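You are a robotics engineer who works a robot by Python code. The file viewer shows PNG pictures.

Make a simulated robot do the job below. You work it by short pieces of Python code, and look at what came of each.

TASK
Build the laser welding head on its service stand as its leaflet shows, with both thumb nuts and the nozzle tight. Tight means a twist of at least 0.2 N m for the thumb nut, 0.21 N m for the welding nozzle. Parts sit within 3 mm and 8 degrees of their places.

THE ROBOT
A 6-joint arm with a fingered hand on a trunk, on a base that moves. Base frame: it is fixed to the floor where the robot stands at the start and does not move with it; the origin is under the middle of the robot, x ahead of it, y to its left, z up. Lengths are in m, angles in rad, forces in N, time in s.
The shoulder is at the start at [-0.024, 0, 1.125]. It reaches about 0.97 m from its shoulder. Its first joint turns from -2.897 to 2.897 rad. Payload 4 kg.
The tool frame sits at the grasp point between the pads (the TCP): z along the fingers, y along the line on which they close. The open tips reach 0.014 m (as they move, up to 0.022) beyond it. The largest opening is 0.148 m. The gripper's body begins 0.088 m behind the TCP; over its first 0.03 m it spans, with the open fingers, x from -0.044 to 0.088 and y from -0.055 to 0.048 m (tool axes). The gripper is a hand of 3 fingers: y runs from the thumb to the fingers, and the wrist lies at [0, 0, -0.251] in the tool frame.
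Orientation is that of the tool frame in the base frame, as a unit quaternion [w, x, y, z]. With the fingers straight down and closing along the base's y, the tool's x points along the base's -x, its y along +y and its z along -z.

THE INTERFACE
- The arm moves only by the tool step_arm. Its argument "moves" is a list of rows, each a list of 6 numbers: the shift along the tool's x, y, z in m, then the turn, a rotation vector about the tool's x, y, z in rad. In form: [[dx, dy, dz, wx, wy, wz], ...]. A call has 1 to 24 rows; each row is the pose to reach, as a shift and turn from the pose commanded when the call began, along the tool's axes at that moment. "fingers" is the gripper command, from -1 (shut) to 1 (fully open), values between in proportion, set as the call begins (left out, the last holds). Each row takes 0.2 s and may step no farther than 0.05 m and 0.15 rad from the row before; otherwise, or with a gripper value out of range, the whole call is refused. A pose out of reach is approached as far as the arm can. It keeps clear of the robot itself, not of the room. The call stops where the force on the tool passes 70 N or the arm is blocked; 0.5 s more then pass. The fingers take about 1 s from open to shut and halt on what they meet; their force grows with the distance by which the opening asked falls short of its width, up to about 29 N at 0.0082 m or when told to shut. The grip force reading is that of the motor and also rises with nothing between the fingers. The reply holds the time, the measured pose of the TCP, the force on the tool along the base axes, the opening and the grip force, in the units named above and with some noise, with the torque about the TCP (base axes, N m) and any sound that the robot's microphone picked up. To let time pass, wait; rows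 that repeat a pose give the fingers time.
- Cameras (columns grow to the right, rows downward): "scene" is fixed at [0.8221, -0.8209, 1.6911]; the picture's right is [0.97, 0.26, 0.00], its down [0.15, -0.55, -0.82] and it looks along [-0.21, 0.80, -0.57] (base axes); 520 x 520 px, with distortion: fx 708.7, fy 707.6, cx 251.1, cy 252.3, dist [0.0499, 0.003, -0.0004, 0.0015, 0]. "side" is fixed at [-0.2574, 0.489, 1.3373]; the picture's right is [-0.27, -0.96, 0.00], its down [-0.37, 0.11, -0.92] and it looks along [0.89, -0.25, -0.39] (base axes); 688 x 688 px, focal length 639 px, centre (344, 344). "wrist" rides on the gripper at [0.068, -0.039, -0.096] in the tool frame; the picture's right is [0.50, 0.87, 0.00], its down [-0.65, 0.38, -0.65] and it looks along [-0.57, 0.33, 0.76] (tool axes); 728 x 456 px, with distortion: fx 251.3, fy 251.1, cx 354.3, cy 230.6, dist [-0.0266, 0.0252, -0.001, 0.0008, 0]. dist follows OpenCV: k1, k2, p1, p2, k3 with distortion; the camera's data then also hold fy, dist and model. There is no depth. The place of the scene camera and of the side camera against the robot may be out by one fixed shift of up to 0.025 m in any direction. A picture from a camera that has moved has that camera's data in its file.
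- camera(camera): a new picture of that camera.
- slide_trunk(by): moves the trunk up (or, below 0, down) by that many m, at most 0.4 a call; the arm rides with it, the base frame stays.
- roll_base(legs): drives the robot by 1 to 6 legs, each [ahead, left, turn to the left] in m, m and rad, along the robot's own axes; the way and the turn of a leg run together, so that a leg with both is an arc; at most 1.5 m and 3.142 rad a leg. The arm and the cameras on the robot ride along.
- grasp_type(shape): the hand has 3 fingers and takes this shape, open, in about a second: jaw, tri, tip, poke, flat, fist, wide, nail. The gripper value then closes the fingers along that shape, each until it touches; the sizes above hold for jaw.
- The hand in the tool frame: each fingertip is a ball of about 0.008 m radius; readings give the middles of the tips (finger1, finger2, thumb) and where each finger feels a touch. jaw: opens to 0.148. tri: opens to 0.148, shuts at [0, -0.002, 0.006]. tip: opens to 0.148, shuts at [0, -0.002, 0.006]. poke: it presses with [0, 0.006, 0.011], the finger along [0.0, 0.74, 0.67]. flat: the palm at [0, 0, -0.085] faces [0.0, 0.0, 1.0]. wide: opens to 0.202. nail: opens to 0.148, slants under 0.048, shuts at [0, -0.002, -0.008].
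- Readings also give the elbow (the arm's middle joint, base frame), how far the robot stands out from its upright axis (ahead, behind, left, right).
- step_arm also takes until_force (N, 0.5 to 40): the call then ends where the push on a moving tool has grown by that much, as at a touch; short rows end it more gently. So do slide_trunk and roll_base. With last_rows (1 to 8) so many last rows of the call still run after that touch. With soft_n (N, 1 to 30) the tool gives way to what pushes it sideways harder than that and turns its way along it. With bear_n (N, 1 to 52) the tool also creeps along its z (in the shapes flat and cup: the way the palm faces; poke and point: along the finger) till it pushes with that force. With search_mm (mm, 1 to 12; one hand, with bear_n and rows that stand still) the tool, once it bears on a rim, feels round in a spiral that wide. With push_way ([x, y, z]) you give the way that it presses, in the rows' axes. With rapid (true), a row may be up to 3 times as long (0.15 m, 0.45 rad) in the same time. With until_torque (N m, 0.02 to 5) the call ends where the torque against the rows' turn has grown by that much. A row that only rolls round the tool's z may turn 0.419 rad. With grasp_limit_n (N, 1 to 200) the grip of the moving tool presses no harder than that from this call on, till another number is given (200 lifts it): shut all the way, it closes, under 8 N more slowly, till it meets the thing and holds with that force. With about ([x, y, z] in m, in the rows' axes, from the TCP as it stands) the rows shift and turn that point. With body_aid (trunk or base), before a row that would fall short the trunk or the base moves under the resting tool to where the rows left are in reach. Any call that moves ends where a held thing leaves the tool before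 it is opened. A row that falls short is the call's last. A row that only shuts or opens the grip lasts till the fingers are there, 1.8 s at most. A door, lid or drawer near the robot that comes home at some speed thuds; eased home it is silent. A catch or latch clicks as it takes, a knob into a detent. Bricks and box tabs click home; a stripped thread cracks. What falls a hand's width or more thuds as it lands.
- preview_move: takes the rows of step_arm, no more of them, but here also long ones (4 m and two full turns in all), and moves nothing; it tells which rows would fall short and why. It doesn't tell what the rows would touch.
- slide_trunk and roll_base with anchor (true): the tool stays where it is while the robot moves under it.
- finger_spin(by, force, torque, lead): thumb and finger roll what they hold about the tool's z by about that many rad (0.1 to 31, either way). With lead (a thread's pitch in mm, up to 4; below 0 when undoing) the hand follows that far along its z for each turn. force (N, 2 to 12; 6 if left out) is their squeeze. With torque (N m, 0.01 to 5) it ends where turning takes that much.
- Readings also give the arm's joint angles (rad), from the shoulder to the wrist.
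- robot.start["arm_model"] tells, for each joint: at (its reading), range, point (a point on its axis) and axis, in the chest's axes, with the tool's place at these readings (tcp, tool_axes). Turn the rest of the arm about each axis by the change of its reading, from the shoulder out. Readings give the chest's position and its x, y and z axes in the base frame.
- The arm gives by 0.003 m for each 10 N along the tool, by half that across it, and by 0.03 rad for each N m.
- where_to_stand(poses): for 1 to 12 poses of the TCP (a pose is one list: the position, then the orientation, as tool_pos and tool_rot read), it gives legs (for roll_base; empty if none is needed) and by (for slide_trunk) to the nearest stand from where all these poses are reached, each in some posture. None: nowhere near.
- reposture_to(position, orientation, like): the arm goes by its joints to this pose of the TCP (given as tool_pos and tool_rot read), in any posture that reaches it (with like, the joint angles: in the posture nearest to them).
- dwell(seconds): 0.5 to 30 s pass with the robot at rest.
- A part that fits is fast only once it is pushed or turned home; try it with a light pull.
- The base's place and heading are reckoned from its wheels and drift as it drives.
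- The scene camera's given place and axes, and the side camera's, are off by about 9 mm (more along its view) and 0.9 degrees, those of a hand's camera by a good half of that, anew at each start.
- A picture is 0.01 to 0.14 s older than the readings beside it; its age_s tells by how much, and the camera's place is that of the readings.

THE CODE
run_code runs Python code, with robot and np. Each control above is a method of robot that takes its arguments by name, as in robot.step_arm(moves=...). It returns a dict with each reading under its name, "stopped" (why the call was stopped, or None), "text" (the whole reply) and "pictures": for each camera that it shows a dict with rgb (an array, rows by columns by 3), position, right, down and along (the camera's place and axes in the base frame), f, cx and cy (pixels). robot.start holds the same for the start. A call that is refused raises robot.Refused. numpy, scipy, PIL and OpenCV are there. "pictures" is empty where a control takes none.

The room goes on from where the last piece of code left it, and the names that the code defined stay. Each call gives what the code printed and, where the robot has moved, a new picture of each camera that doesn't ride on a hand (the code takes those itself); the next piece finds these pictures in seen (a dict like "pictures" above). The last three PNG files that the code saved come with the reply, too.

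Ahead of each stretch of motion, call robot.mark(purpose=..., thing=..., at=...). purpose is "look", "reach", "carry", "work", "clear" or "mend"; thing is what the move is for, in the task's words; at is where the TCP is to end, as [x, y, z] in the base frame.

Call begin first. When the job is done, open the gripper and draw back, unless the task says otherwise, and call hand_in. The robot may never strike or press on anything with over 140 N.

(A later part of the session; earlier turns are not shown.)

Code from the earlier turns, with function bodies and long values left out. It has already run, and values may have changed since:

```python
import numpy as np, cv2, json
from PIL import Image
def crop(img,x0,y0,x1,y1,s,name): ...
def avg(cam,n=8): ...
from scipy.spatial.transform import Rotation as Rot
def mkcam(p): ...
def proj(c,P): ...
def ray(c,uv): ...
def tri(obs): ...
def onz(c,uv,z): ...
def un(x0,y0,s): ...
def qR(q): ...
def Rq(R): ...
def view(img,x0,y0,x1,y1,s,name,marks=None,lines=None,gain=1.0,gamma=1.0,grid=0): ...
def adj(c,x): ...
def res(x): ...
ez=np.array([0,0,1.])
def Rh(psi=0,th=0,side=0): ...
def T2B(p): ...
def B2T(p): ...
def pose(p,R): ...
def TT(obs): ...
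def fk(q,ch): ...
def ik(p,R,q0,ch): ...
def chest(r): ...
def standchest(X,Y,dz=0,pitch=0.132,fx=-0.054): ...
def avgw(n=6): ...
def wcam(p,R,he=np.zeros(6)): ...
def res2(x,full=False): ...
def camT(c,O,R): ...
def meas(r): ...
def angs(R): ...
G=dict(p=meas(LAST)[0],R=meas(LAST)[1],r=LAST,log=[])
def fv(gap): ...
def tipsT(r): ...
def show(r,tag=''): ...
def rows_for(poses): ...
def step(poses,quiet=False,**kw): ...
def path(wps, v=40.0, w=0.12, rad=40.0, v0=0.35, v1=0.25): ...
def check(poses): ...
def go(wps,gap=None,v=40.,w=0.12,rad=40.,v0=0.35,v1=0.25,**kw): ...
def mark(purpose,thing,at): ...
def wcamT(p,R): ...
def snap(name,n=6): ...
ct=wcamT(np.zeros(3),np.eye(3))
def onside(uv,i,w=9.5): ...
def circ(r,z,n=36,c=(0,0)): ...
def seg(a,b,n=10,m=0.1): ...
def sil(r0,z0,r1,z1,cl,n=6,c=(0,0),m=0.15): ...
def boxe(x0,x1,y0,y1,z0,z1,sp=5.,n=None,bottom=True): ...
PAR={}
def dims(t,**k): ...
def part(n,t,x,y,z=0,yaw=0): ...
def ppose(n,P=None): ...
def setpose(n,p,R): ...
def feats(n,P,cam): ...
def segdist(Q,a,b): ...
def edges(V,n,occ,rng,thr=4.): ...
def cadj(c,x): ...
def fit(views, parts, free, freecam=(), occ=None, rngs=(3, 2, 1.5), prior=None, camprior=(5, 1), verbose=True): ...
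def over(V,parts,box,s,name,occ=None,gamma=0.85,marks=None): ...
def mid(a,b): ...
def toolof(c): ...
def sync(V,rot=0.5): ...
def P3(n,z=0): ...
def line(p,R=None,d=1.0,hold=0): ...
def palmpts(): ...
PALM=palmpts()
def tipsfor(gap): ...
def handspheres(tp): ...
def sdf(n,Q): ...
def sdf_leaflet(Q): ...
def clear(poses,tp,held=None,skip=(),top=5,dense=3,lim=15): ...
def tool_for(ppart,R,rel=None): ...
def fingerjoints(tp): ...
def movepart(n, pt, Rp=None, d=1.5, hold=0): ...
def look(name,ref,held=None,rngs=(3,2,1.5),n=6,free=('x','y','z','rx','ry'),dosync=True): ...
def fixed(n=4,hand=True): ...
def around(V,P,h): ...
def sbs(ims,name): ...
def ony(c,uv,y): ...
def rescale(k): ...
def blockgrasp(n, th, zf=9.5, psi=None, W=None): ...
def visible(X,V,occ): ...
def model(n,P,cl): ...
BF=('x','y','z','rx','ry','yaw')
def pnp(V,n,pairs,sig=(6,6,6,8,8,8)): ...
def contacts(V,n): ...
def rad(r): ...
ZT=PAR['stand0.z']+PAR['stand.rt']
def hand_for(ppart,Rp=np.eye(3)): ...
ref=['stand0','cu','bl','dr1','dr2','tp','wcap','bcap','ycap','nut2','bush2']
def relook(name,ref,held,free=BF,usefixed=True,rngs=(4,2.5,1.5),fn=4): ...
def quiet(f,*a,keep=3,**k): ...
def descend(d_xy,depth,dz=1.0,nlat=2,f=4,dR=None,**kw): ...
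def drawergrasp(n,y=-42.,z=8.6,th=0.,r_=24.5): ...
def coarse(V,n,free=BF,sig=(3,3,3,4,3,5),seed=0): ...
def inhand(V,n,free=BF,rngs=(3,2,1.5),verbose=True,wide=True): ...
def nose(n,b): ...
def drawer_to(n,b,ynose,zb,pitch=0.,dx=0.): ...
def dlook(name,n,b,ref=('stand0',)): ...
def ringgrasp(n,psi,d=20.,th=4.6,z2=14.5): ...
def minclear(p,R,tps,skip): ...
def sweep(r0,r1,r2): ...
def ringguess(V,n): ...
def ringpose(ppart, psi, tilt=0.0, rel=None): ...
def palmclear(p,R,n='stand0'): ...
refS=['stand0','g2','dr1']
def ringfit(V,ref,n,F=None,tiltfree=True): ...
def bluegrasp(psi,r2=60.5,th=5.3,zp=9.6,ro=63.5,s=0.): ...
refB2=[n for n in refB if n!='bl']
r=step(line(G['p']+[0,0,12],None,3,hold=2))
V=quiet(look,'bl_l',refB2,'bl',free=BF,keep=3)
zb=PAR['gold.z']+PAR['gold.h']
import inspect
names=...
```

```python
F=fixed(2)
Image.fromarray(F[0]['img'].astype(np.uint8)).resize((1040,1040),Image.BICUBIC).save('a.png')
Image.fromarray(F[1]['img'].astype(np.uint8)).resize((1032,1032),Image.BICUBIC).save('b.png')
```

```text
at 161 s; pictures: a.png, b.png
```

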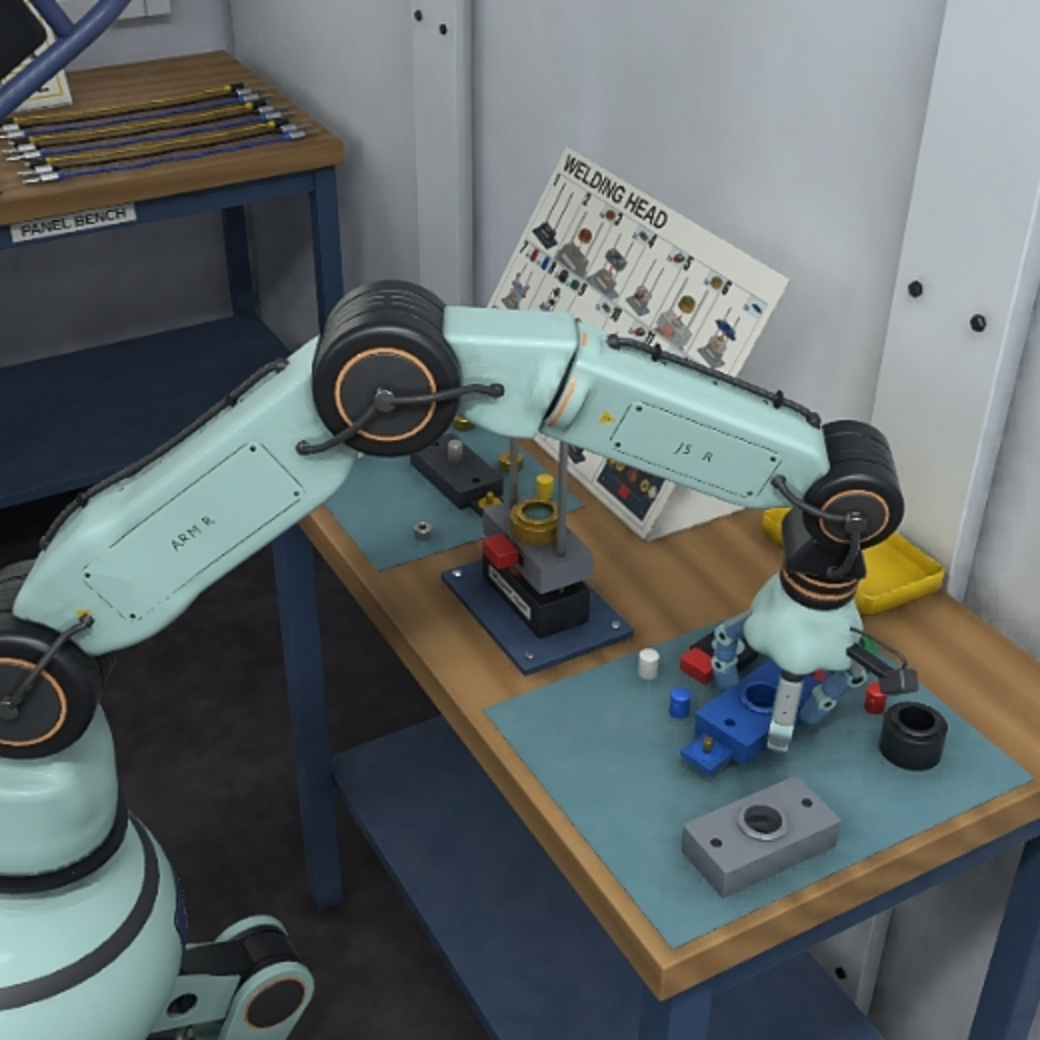

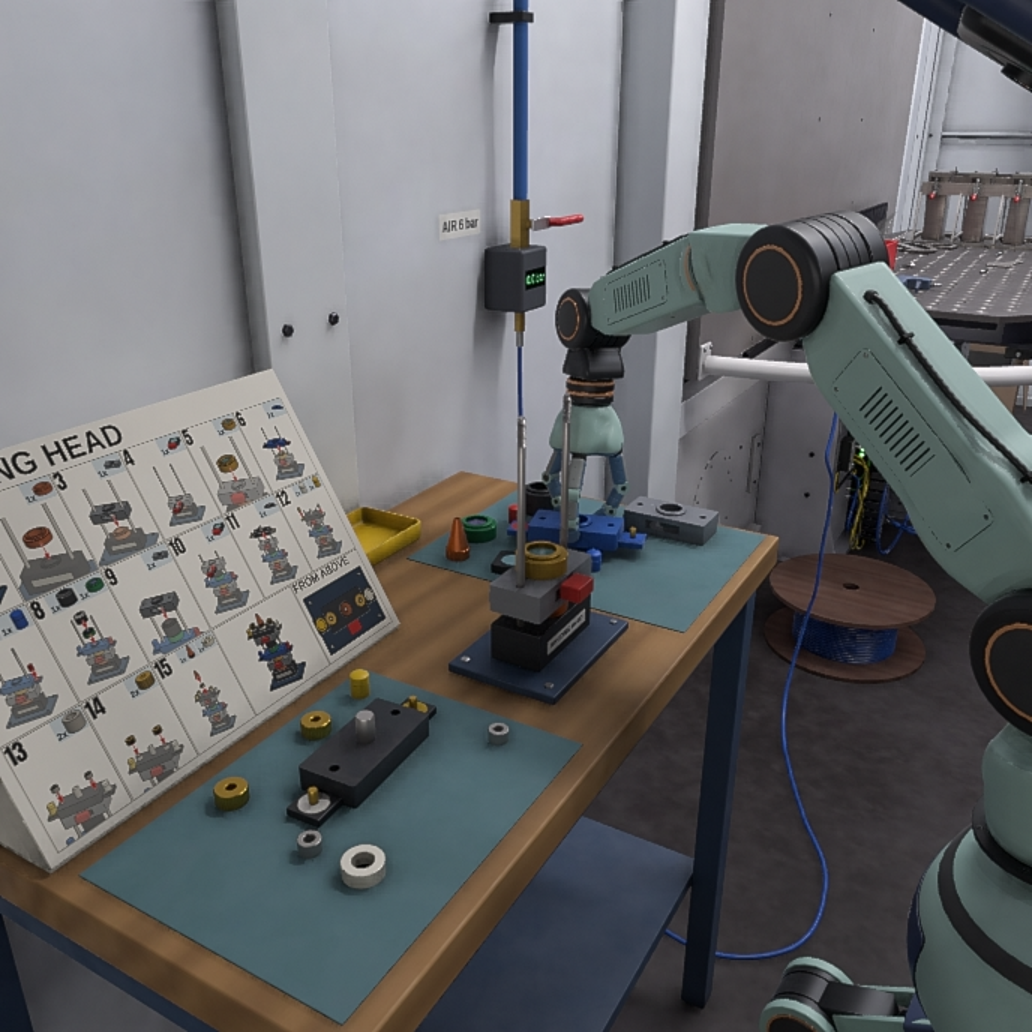

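```python
pT,RT_=hand_for((0,0,ZT+10))
print(pT.round(1),angs(RT_))
th=angs(RT_)[1]
wps=[((262,87,85),Rh(-254,th)),((250,65,190),Rh(-205,th)),((200,25,300),Rh(-135,th)),((90,-12,320),Rh(-60,th)),(pT+[0,0,22],RT_),(pT,RT_)]
ps=path(wps,v=40,w=0.13)
print(check(ps))
print(clear(ps,np.array(G['r']['fingertips'])*1000,held='bl',lim=40,top=8))
print(ref,refS,refB2)
```

```text
[ -2.4 -19.2 287.1] [-0.43  6.66  0.7 ]
{'n': 39, 'err': np.float64(0.0), 'margin': array([2.39, 1.33, 0.88, 2.66, 0.21, 0.14]), 'q6': np.float64(1.27), 'dq': np.float64(0.12), 'end': array([-0.1 , -0.14,  1.5 , -0.04,  1.45, -0.97])}
HELD-stand0 13.1@38; HELD-green 20.7@0; HELD-bcap 24.1@0; HELD-mat 25.0@0; t2-mat 30.8@0; t0-mat 31.0@0; HELD-rcap 31.1@0; t1-bcap 33.1@0
['stand0', 'cu', 'bl', 'dr1', 'dr2', 'tp', 'wcap', 'bcap', 'ycap', 'nut2', 'bush2'] ['stand0', 'g2', 'dr1'] ['g1', 'black', 'bcap', 'rcap', 'wcap', 'dr2', 'green']
at 161 s; pictures: none, as the robot has not moved
```

```python
mark('carry','blue block',pT)
r=go(wps,v=40,w=0.13)
refT=['stand0','g2','dr1','gold','tp','wcap','bcap','ycap','nut2','bush2','dr2']
V=relook('bl_hover',refT,'bl')
print(ppose('bl')[0].round(2),[round(PAR['bl.'+a],2) for a in('yaw','rx','ry')])
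contacts(V,'bl')
over(V,refT+['bl'],(0,0,728,456),1.6,'a.png')
sbs([over(F,['bl','stand0'],around(F,(0,0,260),60),5,None) for F in G['F']],'b.png')
```

```text
t 169.6 p [ -1.4 -19.1 285.4] ang [-0.72  6.65  0.68] cmd [ -2.4 -19.2 287.1] F [-0.1 -0.2 -3.2] M [-0.1  -0.03  0.03] gap 54.5 ff 11.7 stop None {'touch': [[0.0151, 0.007, 0.0056], [-0.0407, 0.022, 0.0039], [-0.0042, -0.0261, 0.0051]], "joints allow a turn about the tool's z of": [3.84, -1.92]}
bl_hover meas [ -1.4 -19.1 285.4] [-0.72  6.65  0.68] from cam [ -0.8 -19.2 284.1] [-0.57  6.64  0.7 ] cmd [ -2.4 -19.2 287.1] [-0.43  6.66  0.7 ]
n 1072 med 0.17 
  cam 0 [ 0.39 -2.06  0.63  0.1  -0.01  0.19] [0.15 0.23 0.16 0.04 0.02 0.02]
score 0.97 n 107 med 0.29 bl.x=1.05(0.08) bl.y=-1.26(0.25) bl.z=267.59(0.17) bl.rx=0.14(0.20) bl.ry=1.60(0.18) bl.yaw=0.09(0.25)
in hand (right,fwd,along) [ 2.39 17.45 21.57] lean fwd 6.63 side 2.32 yaw 0.25
n 1447 med 0.18 bl.x=0.96(0.11) bl.y=-1.15(0.15) bl.z=267.68(0.09) bl.rx=0.10(0.17) bl.ry=1.52(0.09) bl.yaw=0.10(0.13)
  cam 0 [-0.09  0.12  0.16 -0.03 -0.01 -0.01] [0.13 0.17 0.1  0.03 0.02 0.02]
vision [ -1.78 -21.03 287.05] [-0.39  6.73  0.72] minus meas [-0.41 -1.91  1.62] minus cmd [ 0.6  -1.81 -0.03]
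[  0.96  -1.15 267.68] [np.float64(0.1), np.float64(0.1), np.float64(1.52)]
tips in part [[-16.9, -35.5, 13.8], [-1.1, 32.5, 20.0], [20.4, -32.8, 15.0]] touch [[-16.7, -28.6, 12.1], [-1.6, 26.5, 20.8], [21.6, -28.8, 14.1]]
at 170 s; pictures: scene, side, a.png, b.png
```

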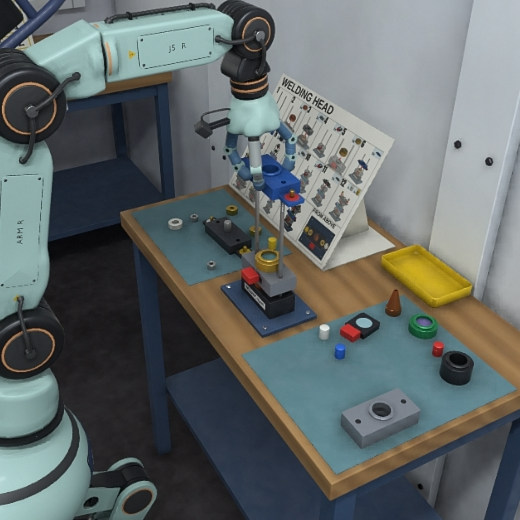

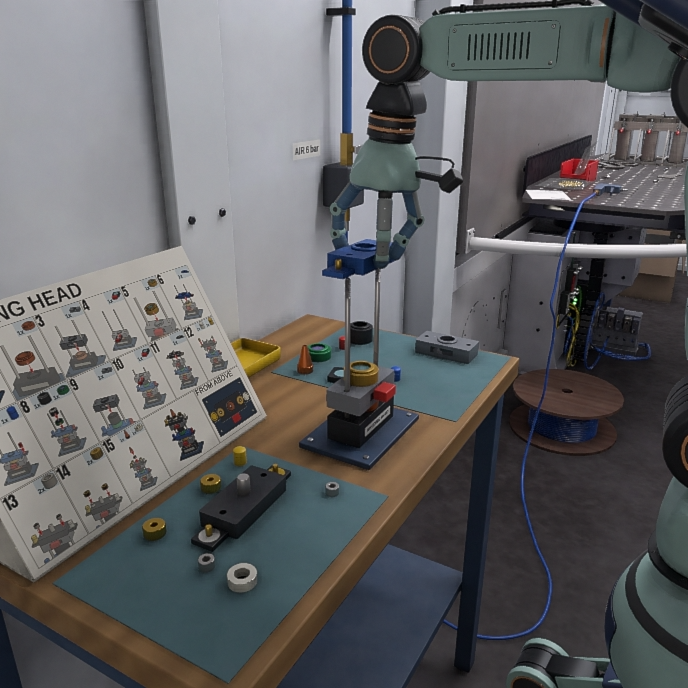

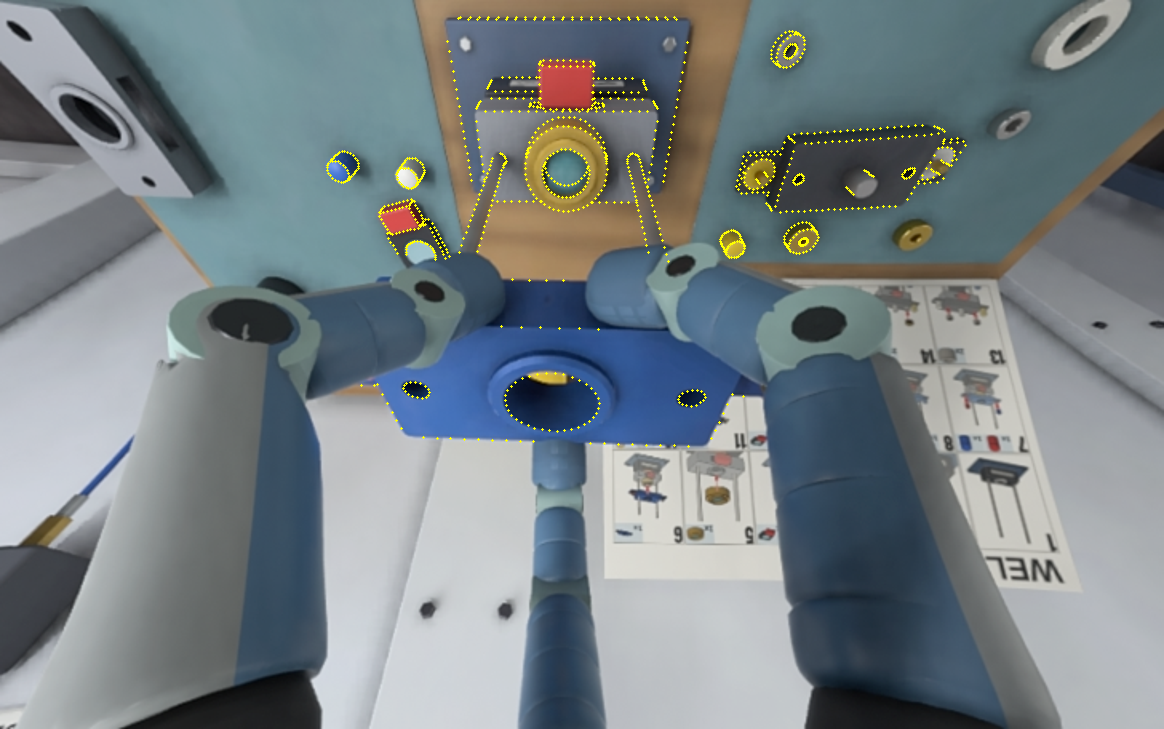

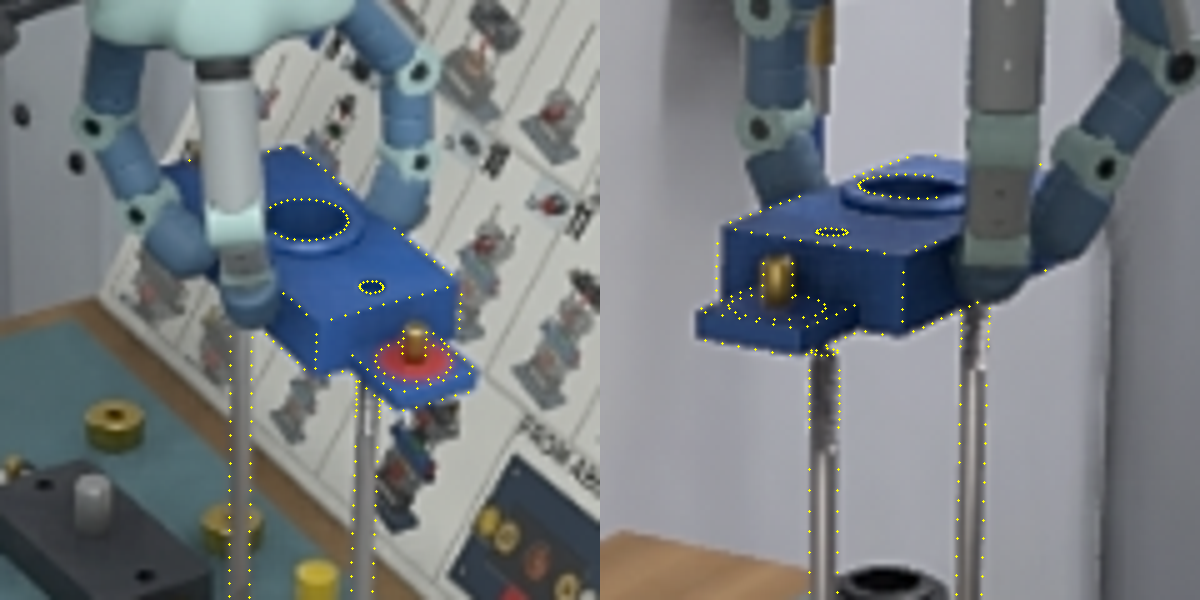

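```python
pp,Rp=ppose('bl'); dR=Rot.from_euler('z',-0.1,degrees=True).as_matrix()@Rot.from_rotvec(np.radians([0.2,-1.5,0])).as_matrix()
R1=dR@G['R']; p1=np.array([0.1,-0.05,pp[2]])+dR@(G['p']-pp)
print(p1-G['p'])
ps=line(p1+[0,0,-1.5],R1,d=1.0)
ps+=[(p1+[0,0,-z],R1) for z in np.r_[3,4.5,6,7,8,9,10,11,12,13,14.5,16,18,20,22]]
r=step(ps,until_force=3.5)
V=relook('bl_thr',refT,'bl')
contacts(V,'bl')
sbs([over(F,['bl','stand0'],around(F,(0,0,250),60),5,None) for F in G['F']],'b.png')
```

```text
[-1.4003  1.034  -0.148 ]
 t 173.6 p [ -1.5 -17.3 262.6] ang [-0.49  7.    2.54] cmd [ -3.2 -20.  264.9] F [-0.4 -0.2 -3.6] M [-0.08 -0.    0.01] gap 54.3 ff 12.1 stop None {'touch': [[0.0141, 0.0067, 0.0063], [-0.0419, 0.0219, 0.005], [-0.0037, -0.0256, 0.005]], "joints allow a turn about the tool's z of": [3.84, -1.92]}
bl_thr meas [ -1.5 -17.3 262.6] [-0.49  7.    2.54] from cam [ -2.6 -19.1 262.3] [-0.42  6.98  2.3 ] cmd [ -3.2 -20.  264.9] [-0.5   6.9   2.22]
n 1035 med 0.18 
  cam 0 [-0.13 -0.97  0.79  0.09 -0.02  0.16] [0.14 0.21 0.15 0.04 0.02 0.01]
score 0.97 n 109 med 0.27 bl.x=0.44(0.08) bl.y=-0.33(0.25) bl.z=245.99(0.16) bl.rx=0.40(0.21) bl.ry=0.50(0.17) bl.yaw=0.14(0.25)
in hand (right,fwd,along) [ 2.55 17.32 21.26] lean fwd 6.66 side 2.88 yaw 0.25
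n 1406 med 0.18 bl.x=0.38(0.11) bl.y=0.22(0.14) bl.z=245.63(0.09) bl.rx=0.56(0.17) bl.ry=0.10(0.09) bl.yaw=-0.35(0.12)
  cam 0 [ 0.01  0.11  0.03 -0.02  0.    0.  ] [0.13 0.16 0.09 0.03 0.02 0.01]
vision [ -3.03 -20.03 264.85] [-0.31  7.03  2.37] minus meas [-1.57 -2.68  2.22] minus cmd [ 0.15 -0.04 -0.05]
tips in part [[-16.8, -35.9, 13.9], [-1.5, 32.3, 20.0], [20.5, -32.9, 15.3]] touch [[-15.9, -28.2, 11.6], [-1.3, 27.4, 19.9], [20.9, -29.1, 14.4]]
at 174 s; pictures: scene, side, b.png
```

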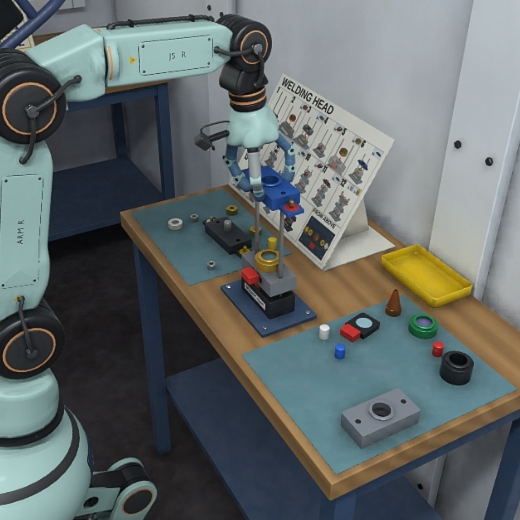

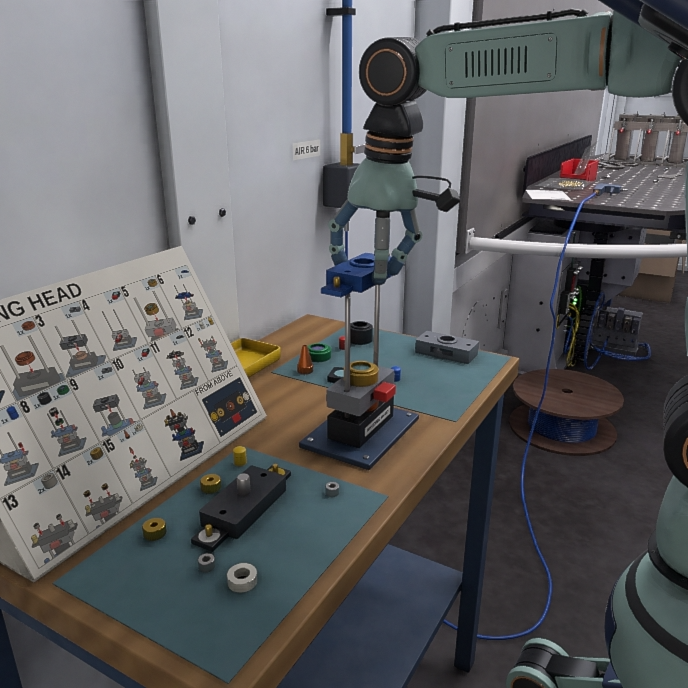

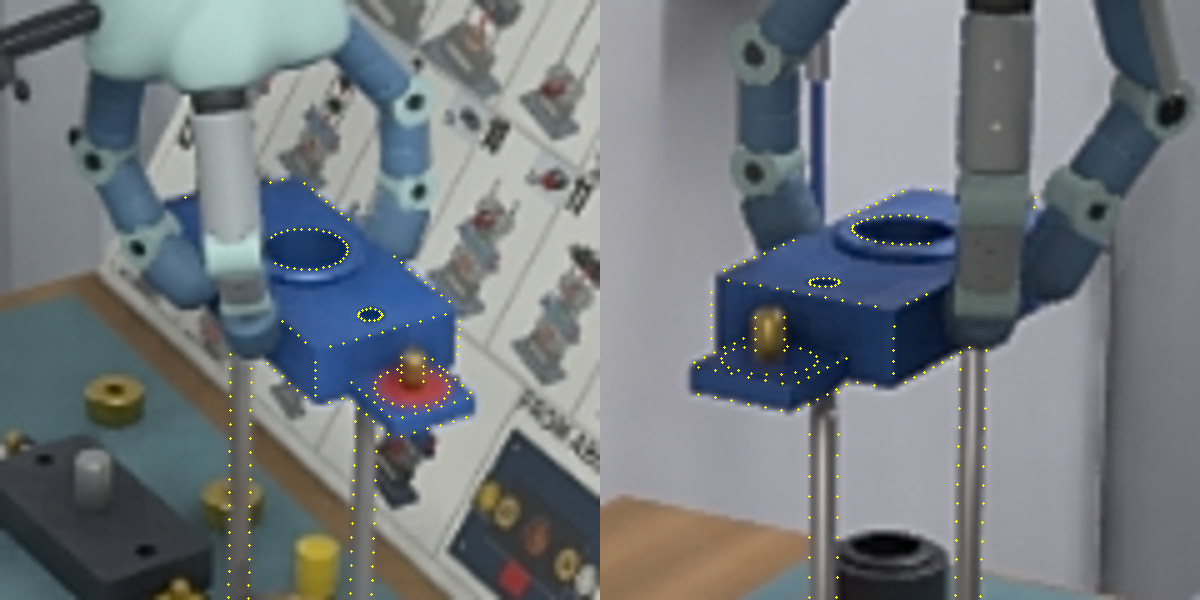

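```python
def blk_pose(z,tilt,H=21.55,xy=(0.1,0.),ry=0.):
    Rp=Rot.from_rotvec(np.radians([tilt,ry,0])).as_matrix(); return hand_for(np.array([xy[0],xy[1],z+H/2])-Rp@[0,0,H/2],Rp)
for t in (1,2,2.5,3):
    print(t,[palmclear(*blk_pose(z,t)) for z in (160,150,140,130,120,108)])
zs=np.arange(241,158,-5.)
ps=[blk_pose(z,np.interp(z,[175,245],[2.5,0.5])) for z in zs]
print(clear(ps,np.array(G['r']['fingertips'])*1000,skip=('bl',)))
r=step(ps,until_force=4)
V=relook('bl_mid',refT,'bl')
contacts(V,'bl'); print(palmclear(G['p']-[0,0,30],G['R']),palmclear(G['p']-[0,0,50],G['R']))
sbs([over(F,['bl','stand0'],around(F,(0,0,220),90),3.4,None) for F in G['F']],'b.png')
over(V,refT+['bl'],(0,0,728,456),1.6,'a.png')
```

```text
1 [np.float64(8.3), np.float64(0.3), np.float64(-1.3), np.float64(-1.3), np.float64(-1.3), np.float64(-1.3)]
2 [np.float64(8.9), np.float64(1.1), np.float64(-0.1), np.float64(-0.1), np.float64(-0.1), np.float64(-0.1)]
2.5 [np.float64(9.2), np.float64(1.8), np.float64(0.6), np.float64(0.6), np.float64(0.6), np.float64(0.6)]
3 [np.float64(9.5), np.float64(2.4), np.float64(1.4), np.float64(1.4), np.float64(1.4), np.float64(1.4)]
palm-stand0 10.0@16
 t 177.5 p [ -3.3 -19.8 178.1] ang [-0.48  8.51  2.25] cmd [ -3.2 -20.4 179.5] F [-0.3 -1.3 -3.5] M [-0.07 -0.02 -0.04] gap 54.1 ff 12.0 stop None {'touch': [[0.0147, 0.0057, 0.0051], [-0.0422, 0.0222, 0.0063], [-0.0048, -0.0255, 0.004]], "joints allow a turn about the tool's z of": [3.84, -2.094]}
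bl_mid meas [ -3.3 -19.8 178.1] [-0.48  8.51  2.25] from cam [ -3.7 -17.3 177.8] [-0.34  8.65  2.29] cmd [ -3.2 -20.4 179.5] [0.   8.98 2.48]
n 782 med 0.2 
  cam 0 [-0.8  -0.28  1.39 -0.15 -0.08  0.05] [0.07 0.11 0.09 0.03 0.01 0.01]
score 0.89 n 91 med 0.25 bl.x=-0.43(0.09) bl.y=0.55(0.31) bl.z=161.20(0.19) bl.rx=2.99(0.26) bl.ry=-0.25(0.20) bl.yaw=0.15(0.30)
in hand (right,fwd,along) [ 2.73 17.66 21.9 ] lean fwd 5.57 side 2.17 yaw 0.22
n 1106 med 0.19 bl.x=-0.37(0.10) bl.y=0.69(0.15) bl.z=160.95(0.10) bl.rx=2.77(0.21) bl.ry=-0.47(0.11) bl.yaw=-0.11(0.15)
  cam 0 [ 0.01 -0.   -0.08  0.    0.01  0.  ] [0.07 0.11 0.09 0.03 0.01 0.01]
vision [ -4.09 -20.15 180.02] [-0.22  8.57  2.41] minus meas [-0.82 -0.38  1.9 ] minus cmd [-0.87  0.28  0.49]
tips in part [[-17.0, -34.3, 15.4], [-1.6, 32.5, 20.0], [20.2, -32.8, 15.9]] touch [[-15.6, -29.2, 13.6], [-1.4, 28.1, 18.7], [21.1, -28.1, 16.1]]
-0.5 -0.5
at 178 s; pictures: scene, side, b.png, a.png
```

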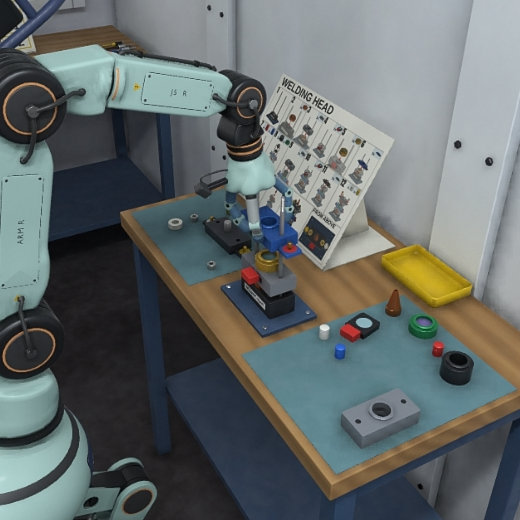

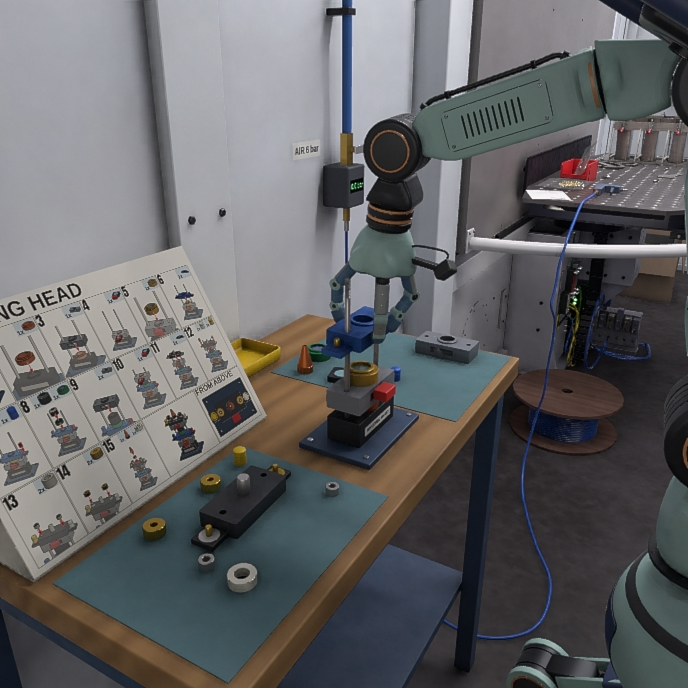

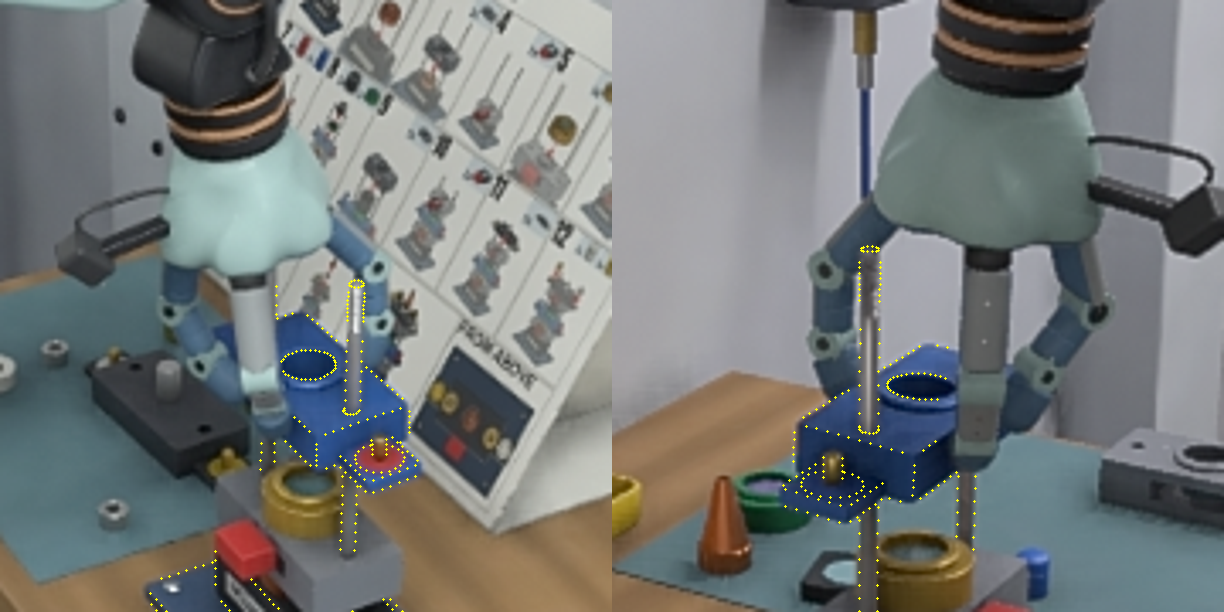

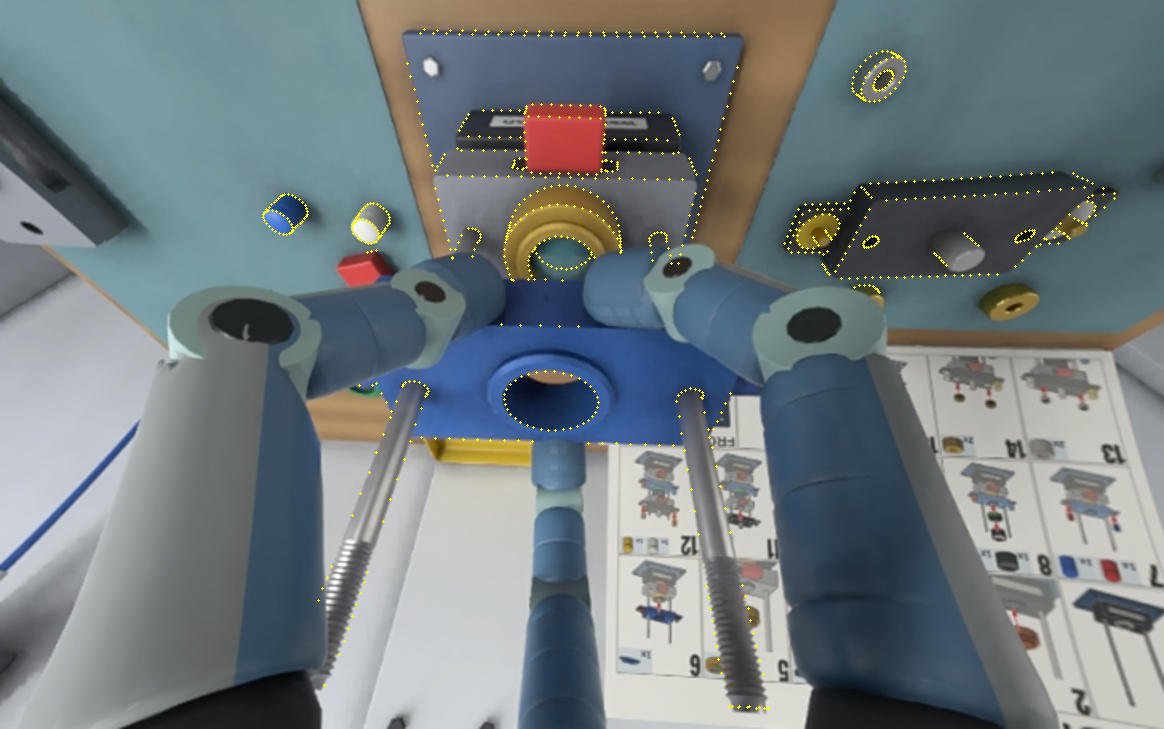

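```python
print('palm centre',(G['p']-G['R']@ez*90).round(1))
pp,Rp=ppose('bl'); c=pp+Rp@[0,0,10.8]
for dy in (-0.8,-1.3):
  for dt in (0,0.5,1):
    for dx in (0,0.5):
      dR=Rot.from_euler('x',dt,degrees=True).as_matrix(); p=c+dR@(G['p']-c)+[dx,dy,-30]
      print(dy,dt,dx,palmclear(p,dR@G['R']))
Q=PALM@G['R'].T+G['p']-[0,0,30]
for sx in(-44,44):
    d=np.hypot(Q[:,0]-sx,Q[:,1]); d[Q[:,2]>258]=99; print(sx,d.min()-4,Q[d.argmin()].round(1),PALM[d.argmin()].round(1))
```

```text
palm centre [ -7.8 -33.6 268.9]
-0.8 0 0 0.2
-0.8 0 0.5 0.4
-0.8 0.5 0 1.0
-0.8 0.5 0.5 1.2
-0.8 1 0 1.8
-0.8 1 0.5 2.0
-1.3 0 0 0.6
-1.3 0 0.5 0.8
-1.3 0.5 0 1.5
-1.3 0.5 0.5 1.6
-1.3 1 0 2.2
-1.3 1 0.5 2.5
-44 -0.6990957663188628 [-42.3  -2.8 243.2] [ -9.7  45.4 -91. ]
44 9.889804559304498 [ 32.7  -8.1 245.5] [-43.1 -22.  -91. ]
at 178 s; pictures: none, as the robot has not moved
```

```python
dR=Rot.from_rotvec(np.radians([0.3,1.0,0])).as_matrix(); p1=c+dR@(G['p']-c)+[0.4,-1.1,0]; R1=dR@G['R']
print(palmclear(p1-[0,0,30],R1))
ps=line(p1-[0,0,4],R1,d=2.2)+[(p1-[0,0,z],R1) for z in (6,8,10,12,14,16,18,21,25,29,33,37,40,42,44)]
r=step(ps,until_force=4)
V=relook('bl_low',['stand0','g2','dr1','tp','wcap','bcap','bush2'],'bl')
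contacts(V,'bl'); print(palmclear(G['p'],G['R']))
sbs([over(F,['bl','stand0','gold'],around(F,(0,0,180),90),3.4,None) for F in G['F']],'b.png')
over(V,refT+['bl'],(0,0,728,456),1.6,'a.png')
```

```text
2.1
 t 181.3 p [ -2.6 -20.7 133.8] ang [-0.48  9.13  1.42] cmd [ -3.5 -21.3 136. ] F [ 0.1  3.4 -2.7] M [-0.04  0.04 -0.09] gap 54.6 ff 12.1 stop None {'touch': [[0.0134, 0.0055, 0.0036], [-0.0413, 0.022, 0.005], [-0.004, -0.0252, 0.004]], "joints allow a turn about the tool's z of": [3.84, -1.92]}
bl_low meas [ -2.6 -20.7 133.8] [-0.48  9.13  1.42] from cam [ -1.6 -19.6 134.4] [-0.5   9.29  1.29] cmd [ -3.5 -21.3 136. ] [-0.33  8.93  1.36]
n 551 med 0.21 
  cam 0 [ 0.47 -0.58  1.23 -0.   -0.03  0.24] [0.06 0.11 0.12 0.03 0.02 0.02]
score 0.89 n 93 med 0.22 bl.x=0.01(0.10) bl.y=0.06(0.30) bl.z=117.78(0.19) bl.rx=3.56(0.25) bl.ry=1.84(0.22) bl.yaw=-0.32(0.31)
in hand (right,fwd,along) [ 2.25 18.24 21.91] lean fwd 5.56 side 3.24 yaw -0.47
n 902 med 0.19 bl.x=-0.03(0.10) bl.y=0.32(0.15) bl.z=117.54(0.10) bl.rx=3.63(0.20) bl.ry=1.91(0.11) bl.yaw=-0.17(0.14)
  cam 0 [ 0.01  0.01 -0.06  0.    0.01  0.  ] [0.06 0.1  0.1  0.03 0.02 0.02]
vision [ -2.8  -21.4  136.41] [-0.2   9.12  1.38] minus meas [-0.18 -0.71  2.59] minus cmd [ 0.74 -0.1   0.43]
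tips in part [[-14.8, -34.6, 16.0], [-2.2, 32.4, 19.6], [20.1, -34.5, 16.0]] touch [[-14.5, -29.0, 15.0], [-1.7, 26.5, 19.7], [20.7, -29.2, 16.6]]
2.8
at 181 s; pictures: scene, side, b.png, a.png
```

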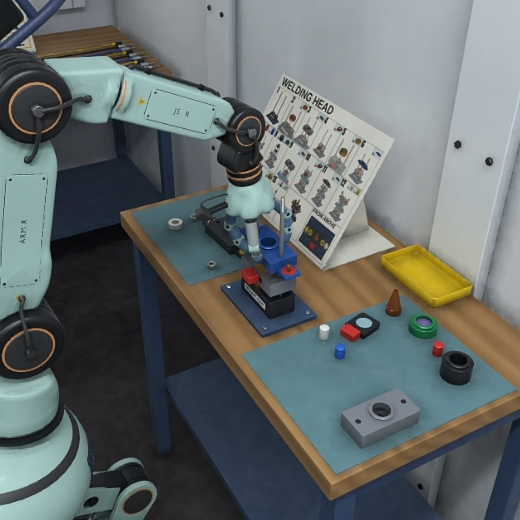

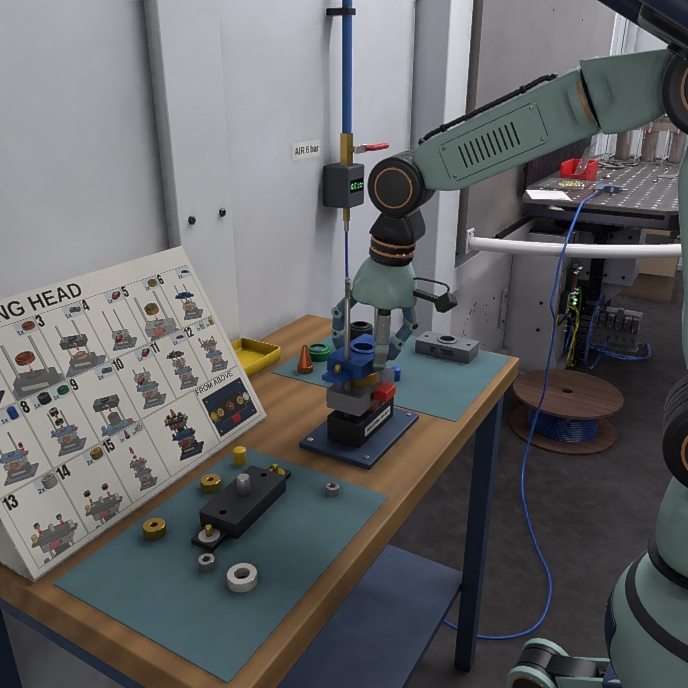

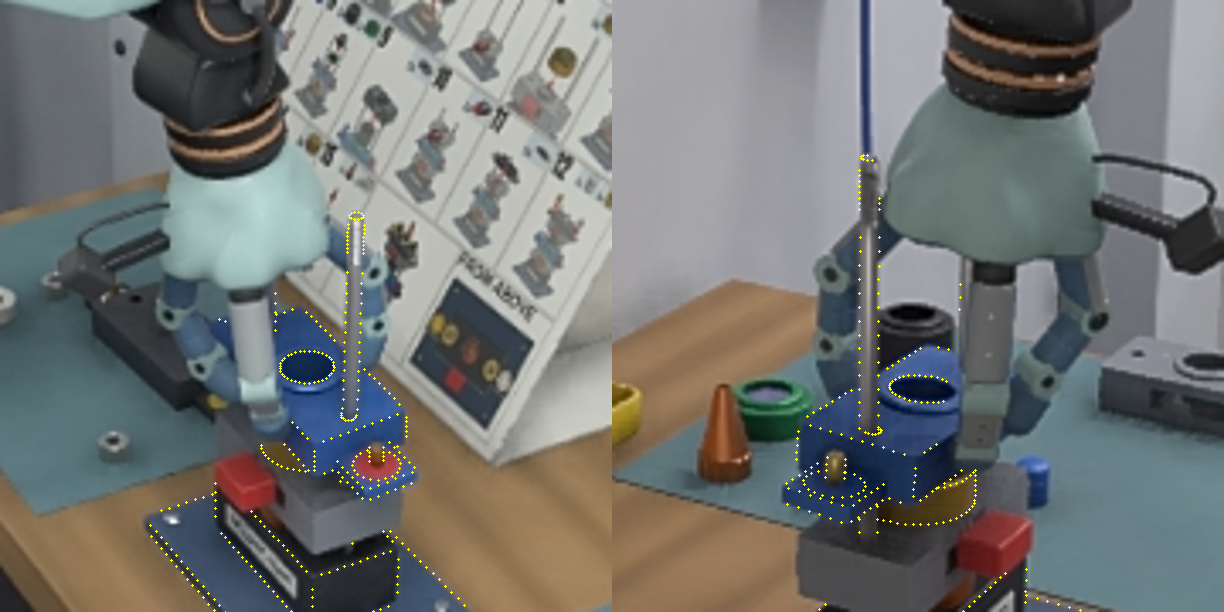

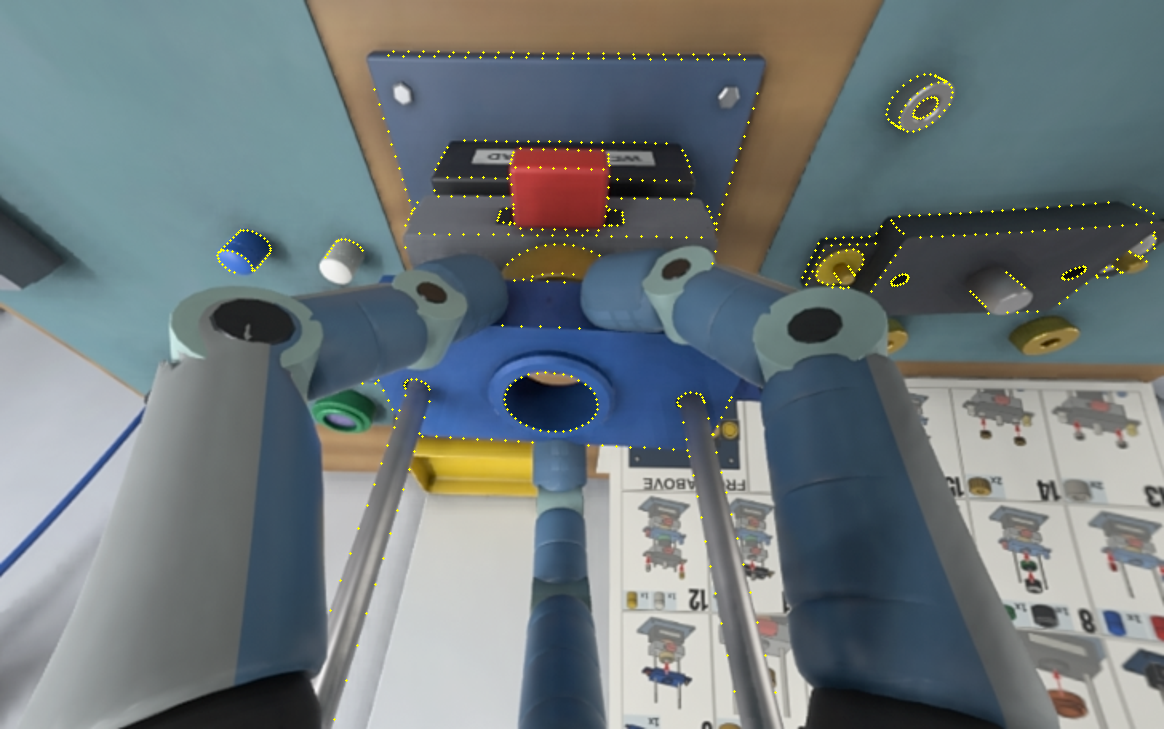

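```python
pp,Rp=ppose('bl'); c=pp+Rp@[0,0,10.8]
dR=Rot.from_rotvec(np.radians([-0.9,-0.2,0])).as_matrix(); p1=c+dR@(G['p']-c)+[0,0.6,0]; R1=dR@G['R']
print(palmclear(p1-[0,0,10],R1))
ps=line(p1-[0,0,3],R1,d=1.6)+[(p1-[0,0,z],R1) for z in np.arange(4,14.1,1)]
r=step(ps,until_force=7)
V=relook('bl_seat',['stand0','g2','dr1','tp','wcap','bcap','bush2'],'bl')
contacts(V,'bl'); print(palmclear(G['p'],G['R']))
sbs([over(F,['bl','stand0','gold'],around(F,(0,0,110),60),5,None) for F in G['F']],'b.png')
```

```text
0.6
 t 183.9 p [ -2.2 -21.2 126.9] ang [-0.37  8.42  1.61] cmd [ -2.2 -21.2 126.9] F [ 0.1  0.  -2.1] M [-0.1  -0.04 -0.09] gap 54.5 ff 11.8 stop stopped in row 11: the force on the tool changed by as much as was asked; the commanded pose now lies on the row's line, as far along as the tool got {'touch': [[0.0138, 0.0058, 0.0054], [-0.0419, 0.0231, 0.0042], [-0.0042, -0.0236, 0.0035]], "joints allow a turn about the tool's z of": [3.84, -1.92], 'stopped in row 11': "the force on the tool changed by as much as was asked; the commanded pose now lies on the row's line, as far along as the tool got"}
bl_seat meas [ -2.2 -21.2 126.9] [-0.37  8.42  1.61] from cam [ -3.6 -19.  125.5] [-0.42  8.27  1.56] cmd [ -2.2 -21.2 126.9] [-0.37  8.42  1.61]
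n 499 med 0.23 
  cam 0 [-0.35  0.02  1.82 -0.14 -0.05  0.13] [0.07 0.11 0.12 0.04 0.02 0.02]
score 0.88 n 91 med 0.24 bl.x=-0.08(0.11) bl.y=0.34(0.31) bl.z=109.14(0.20) bl.rx=2.33(0.24) bl.ry=0.61(0.22) bl.yaw=0.52(0.33)
in hand (right,fwd,along) [ 2.18 18.36 22.05] lean fwd 5.90 side 2.26 yaw 0.57
n 849 med 0.19 bl.x=-0.17(0.10) bl.y=0.34(0.15) bl.z=108.98(0.11) bl.rx=2.28(0.19) bl.ry=0.49(0.12) bl.yaw=0.54(0.15)
  cam 0 [ 0.   -0.04 -0.13  0.02  0.01 -0.  ] [0.06 0.11 0.11 0.03 0.02 0.02]
vision [ -2.96 -20.99 128.15] [-0.25  8.25  1.63] minus meas [-0.77  0.26  1.23] minus cmd [-0.77  0.26  1.23]
tips in part [[-14.9, -34.5, 16.0], [-1.2, 32.3, 19.9], [20.0, -34.8, 15.3]] touch [[-14.9, -28.8, 13.2], [-1.5, 27.5, 20.8], [19.4, -28.6, 16.5]]
0.9
at 184 s; pictures: scene, side, b.png
```

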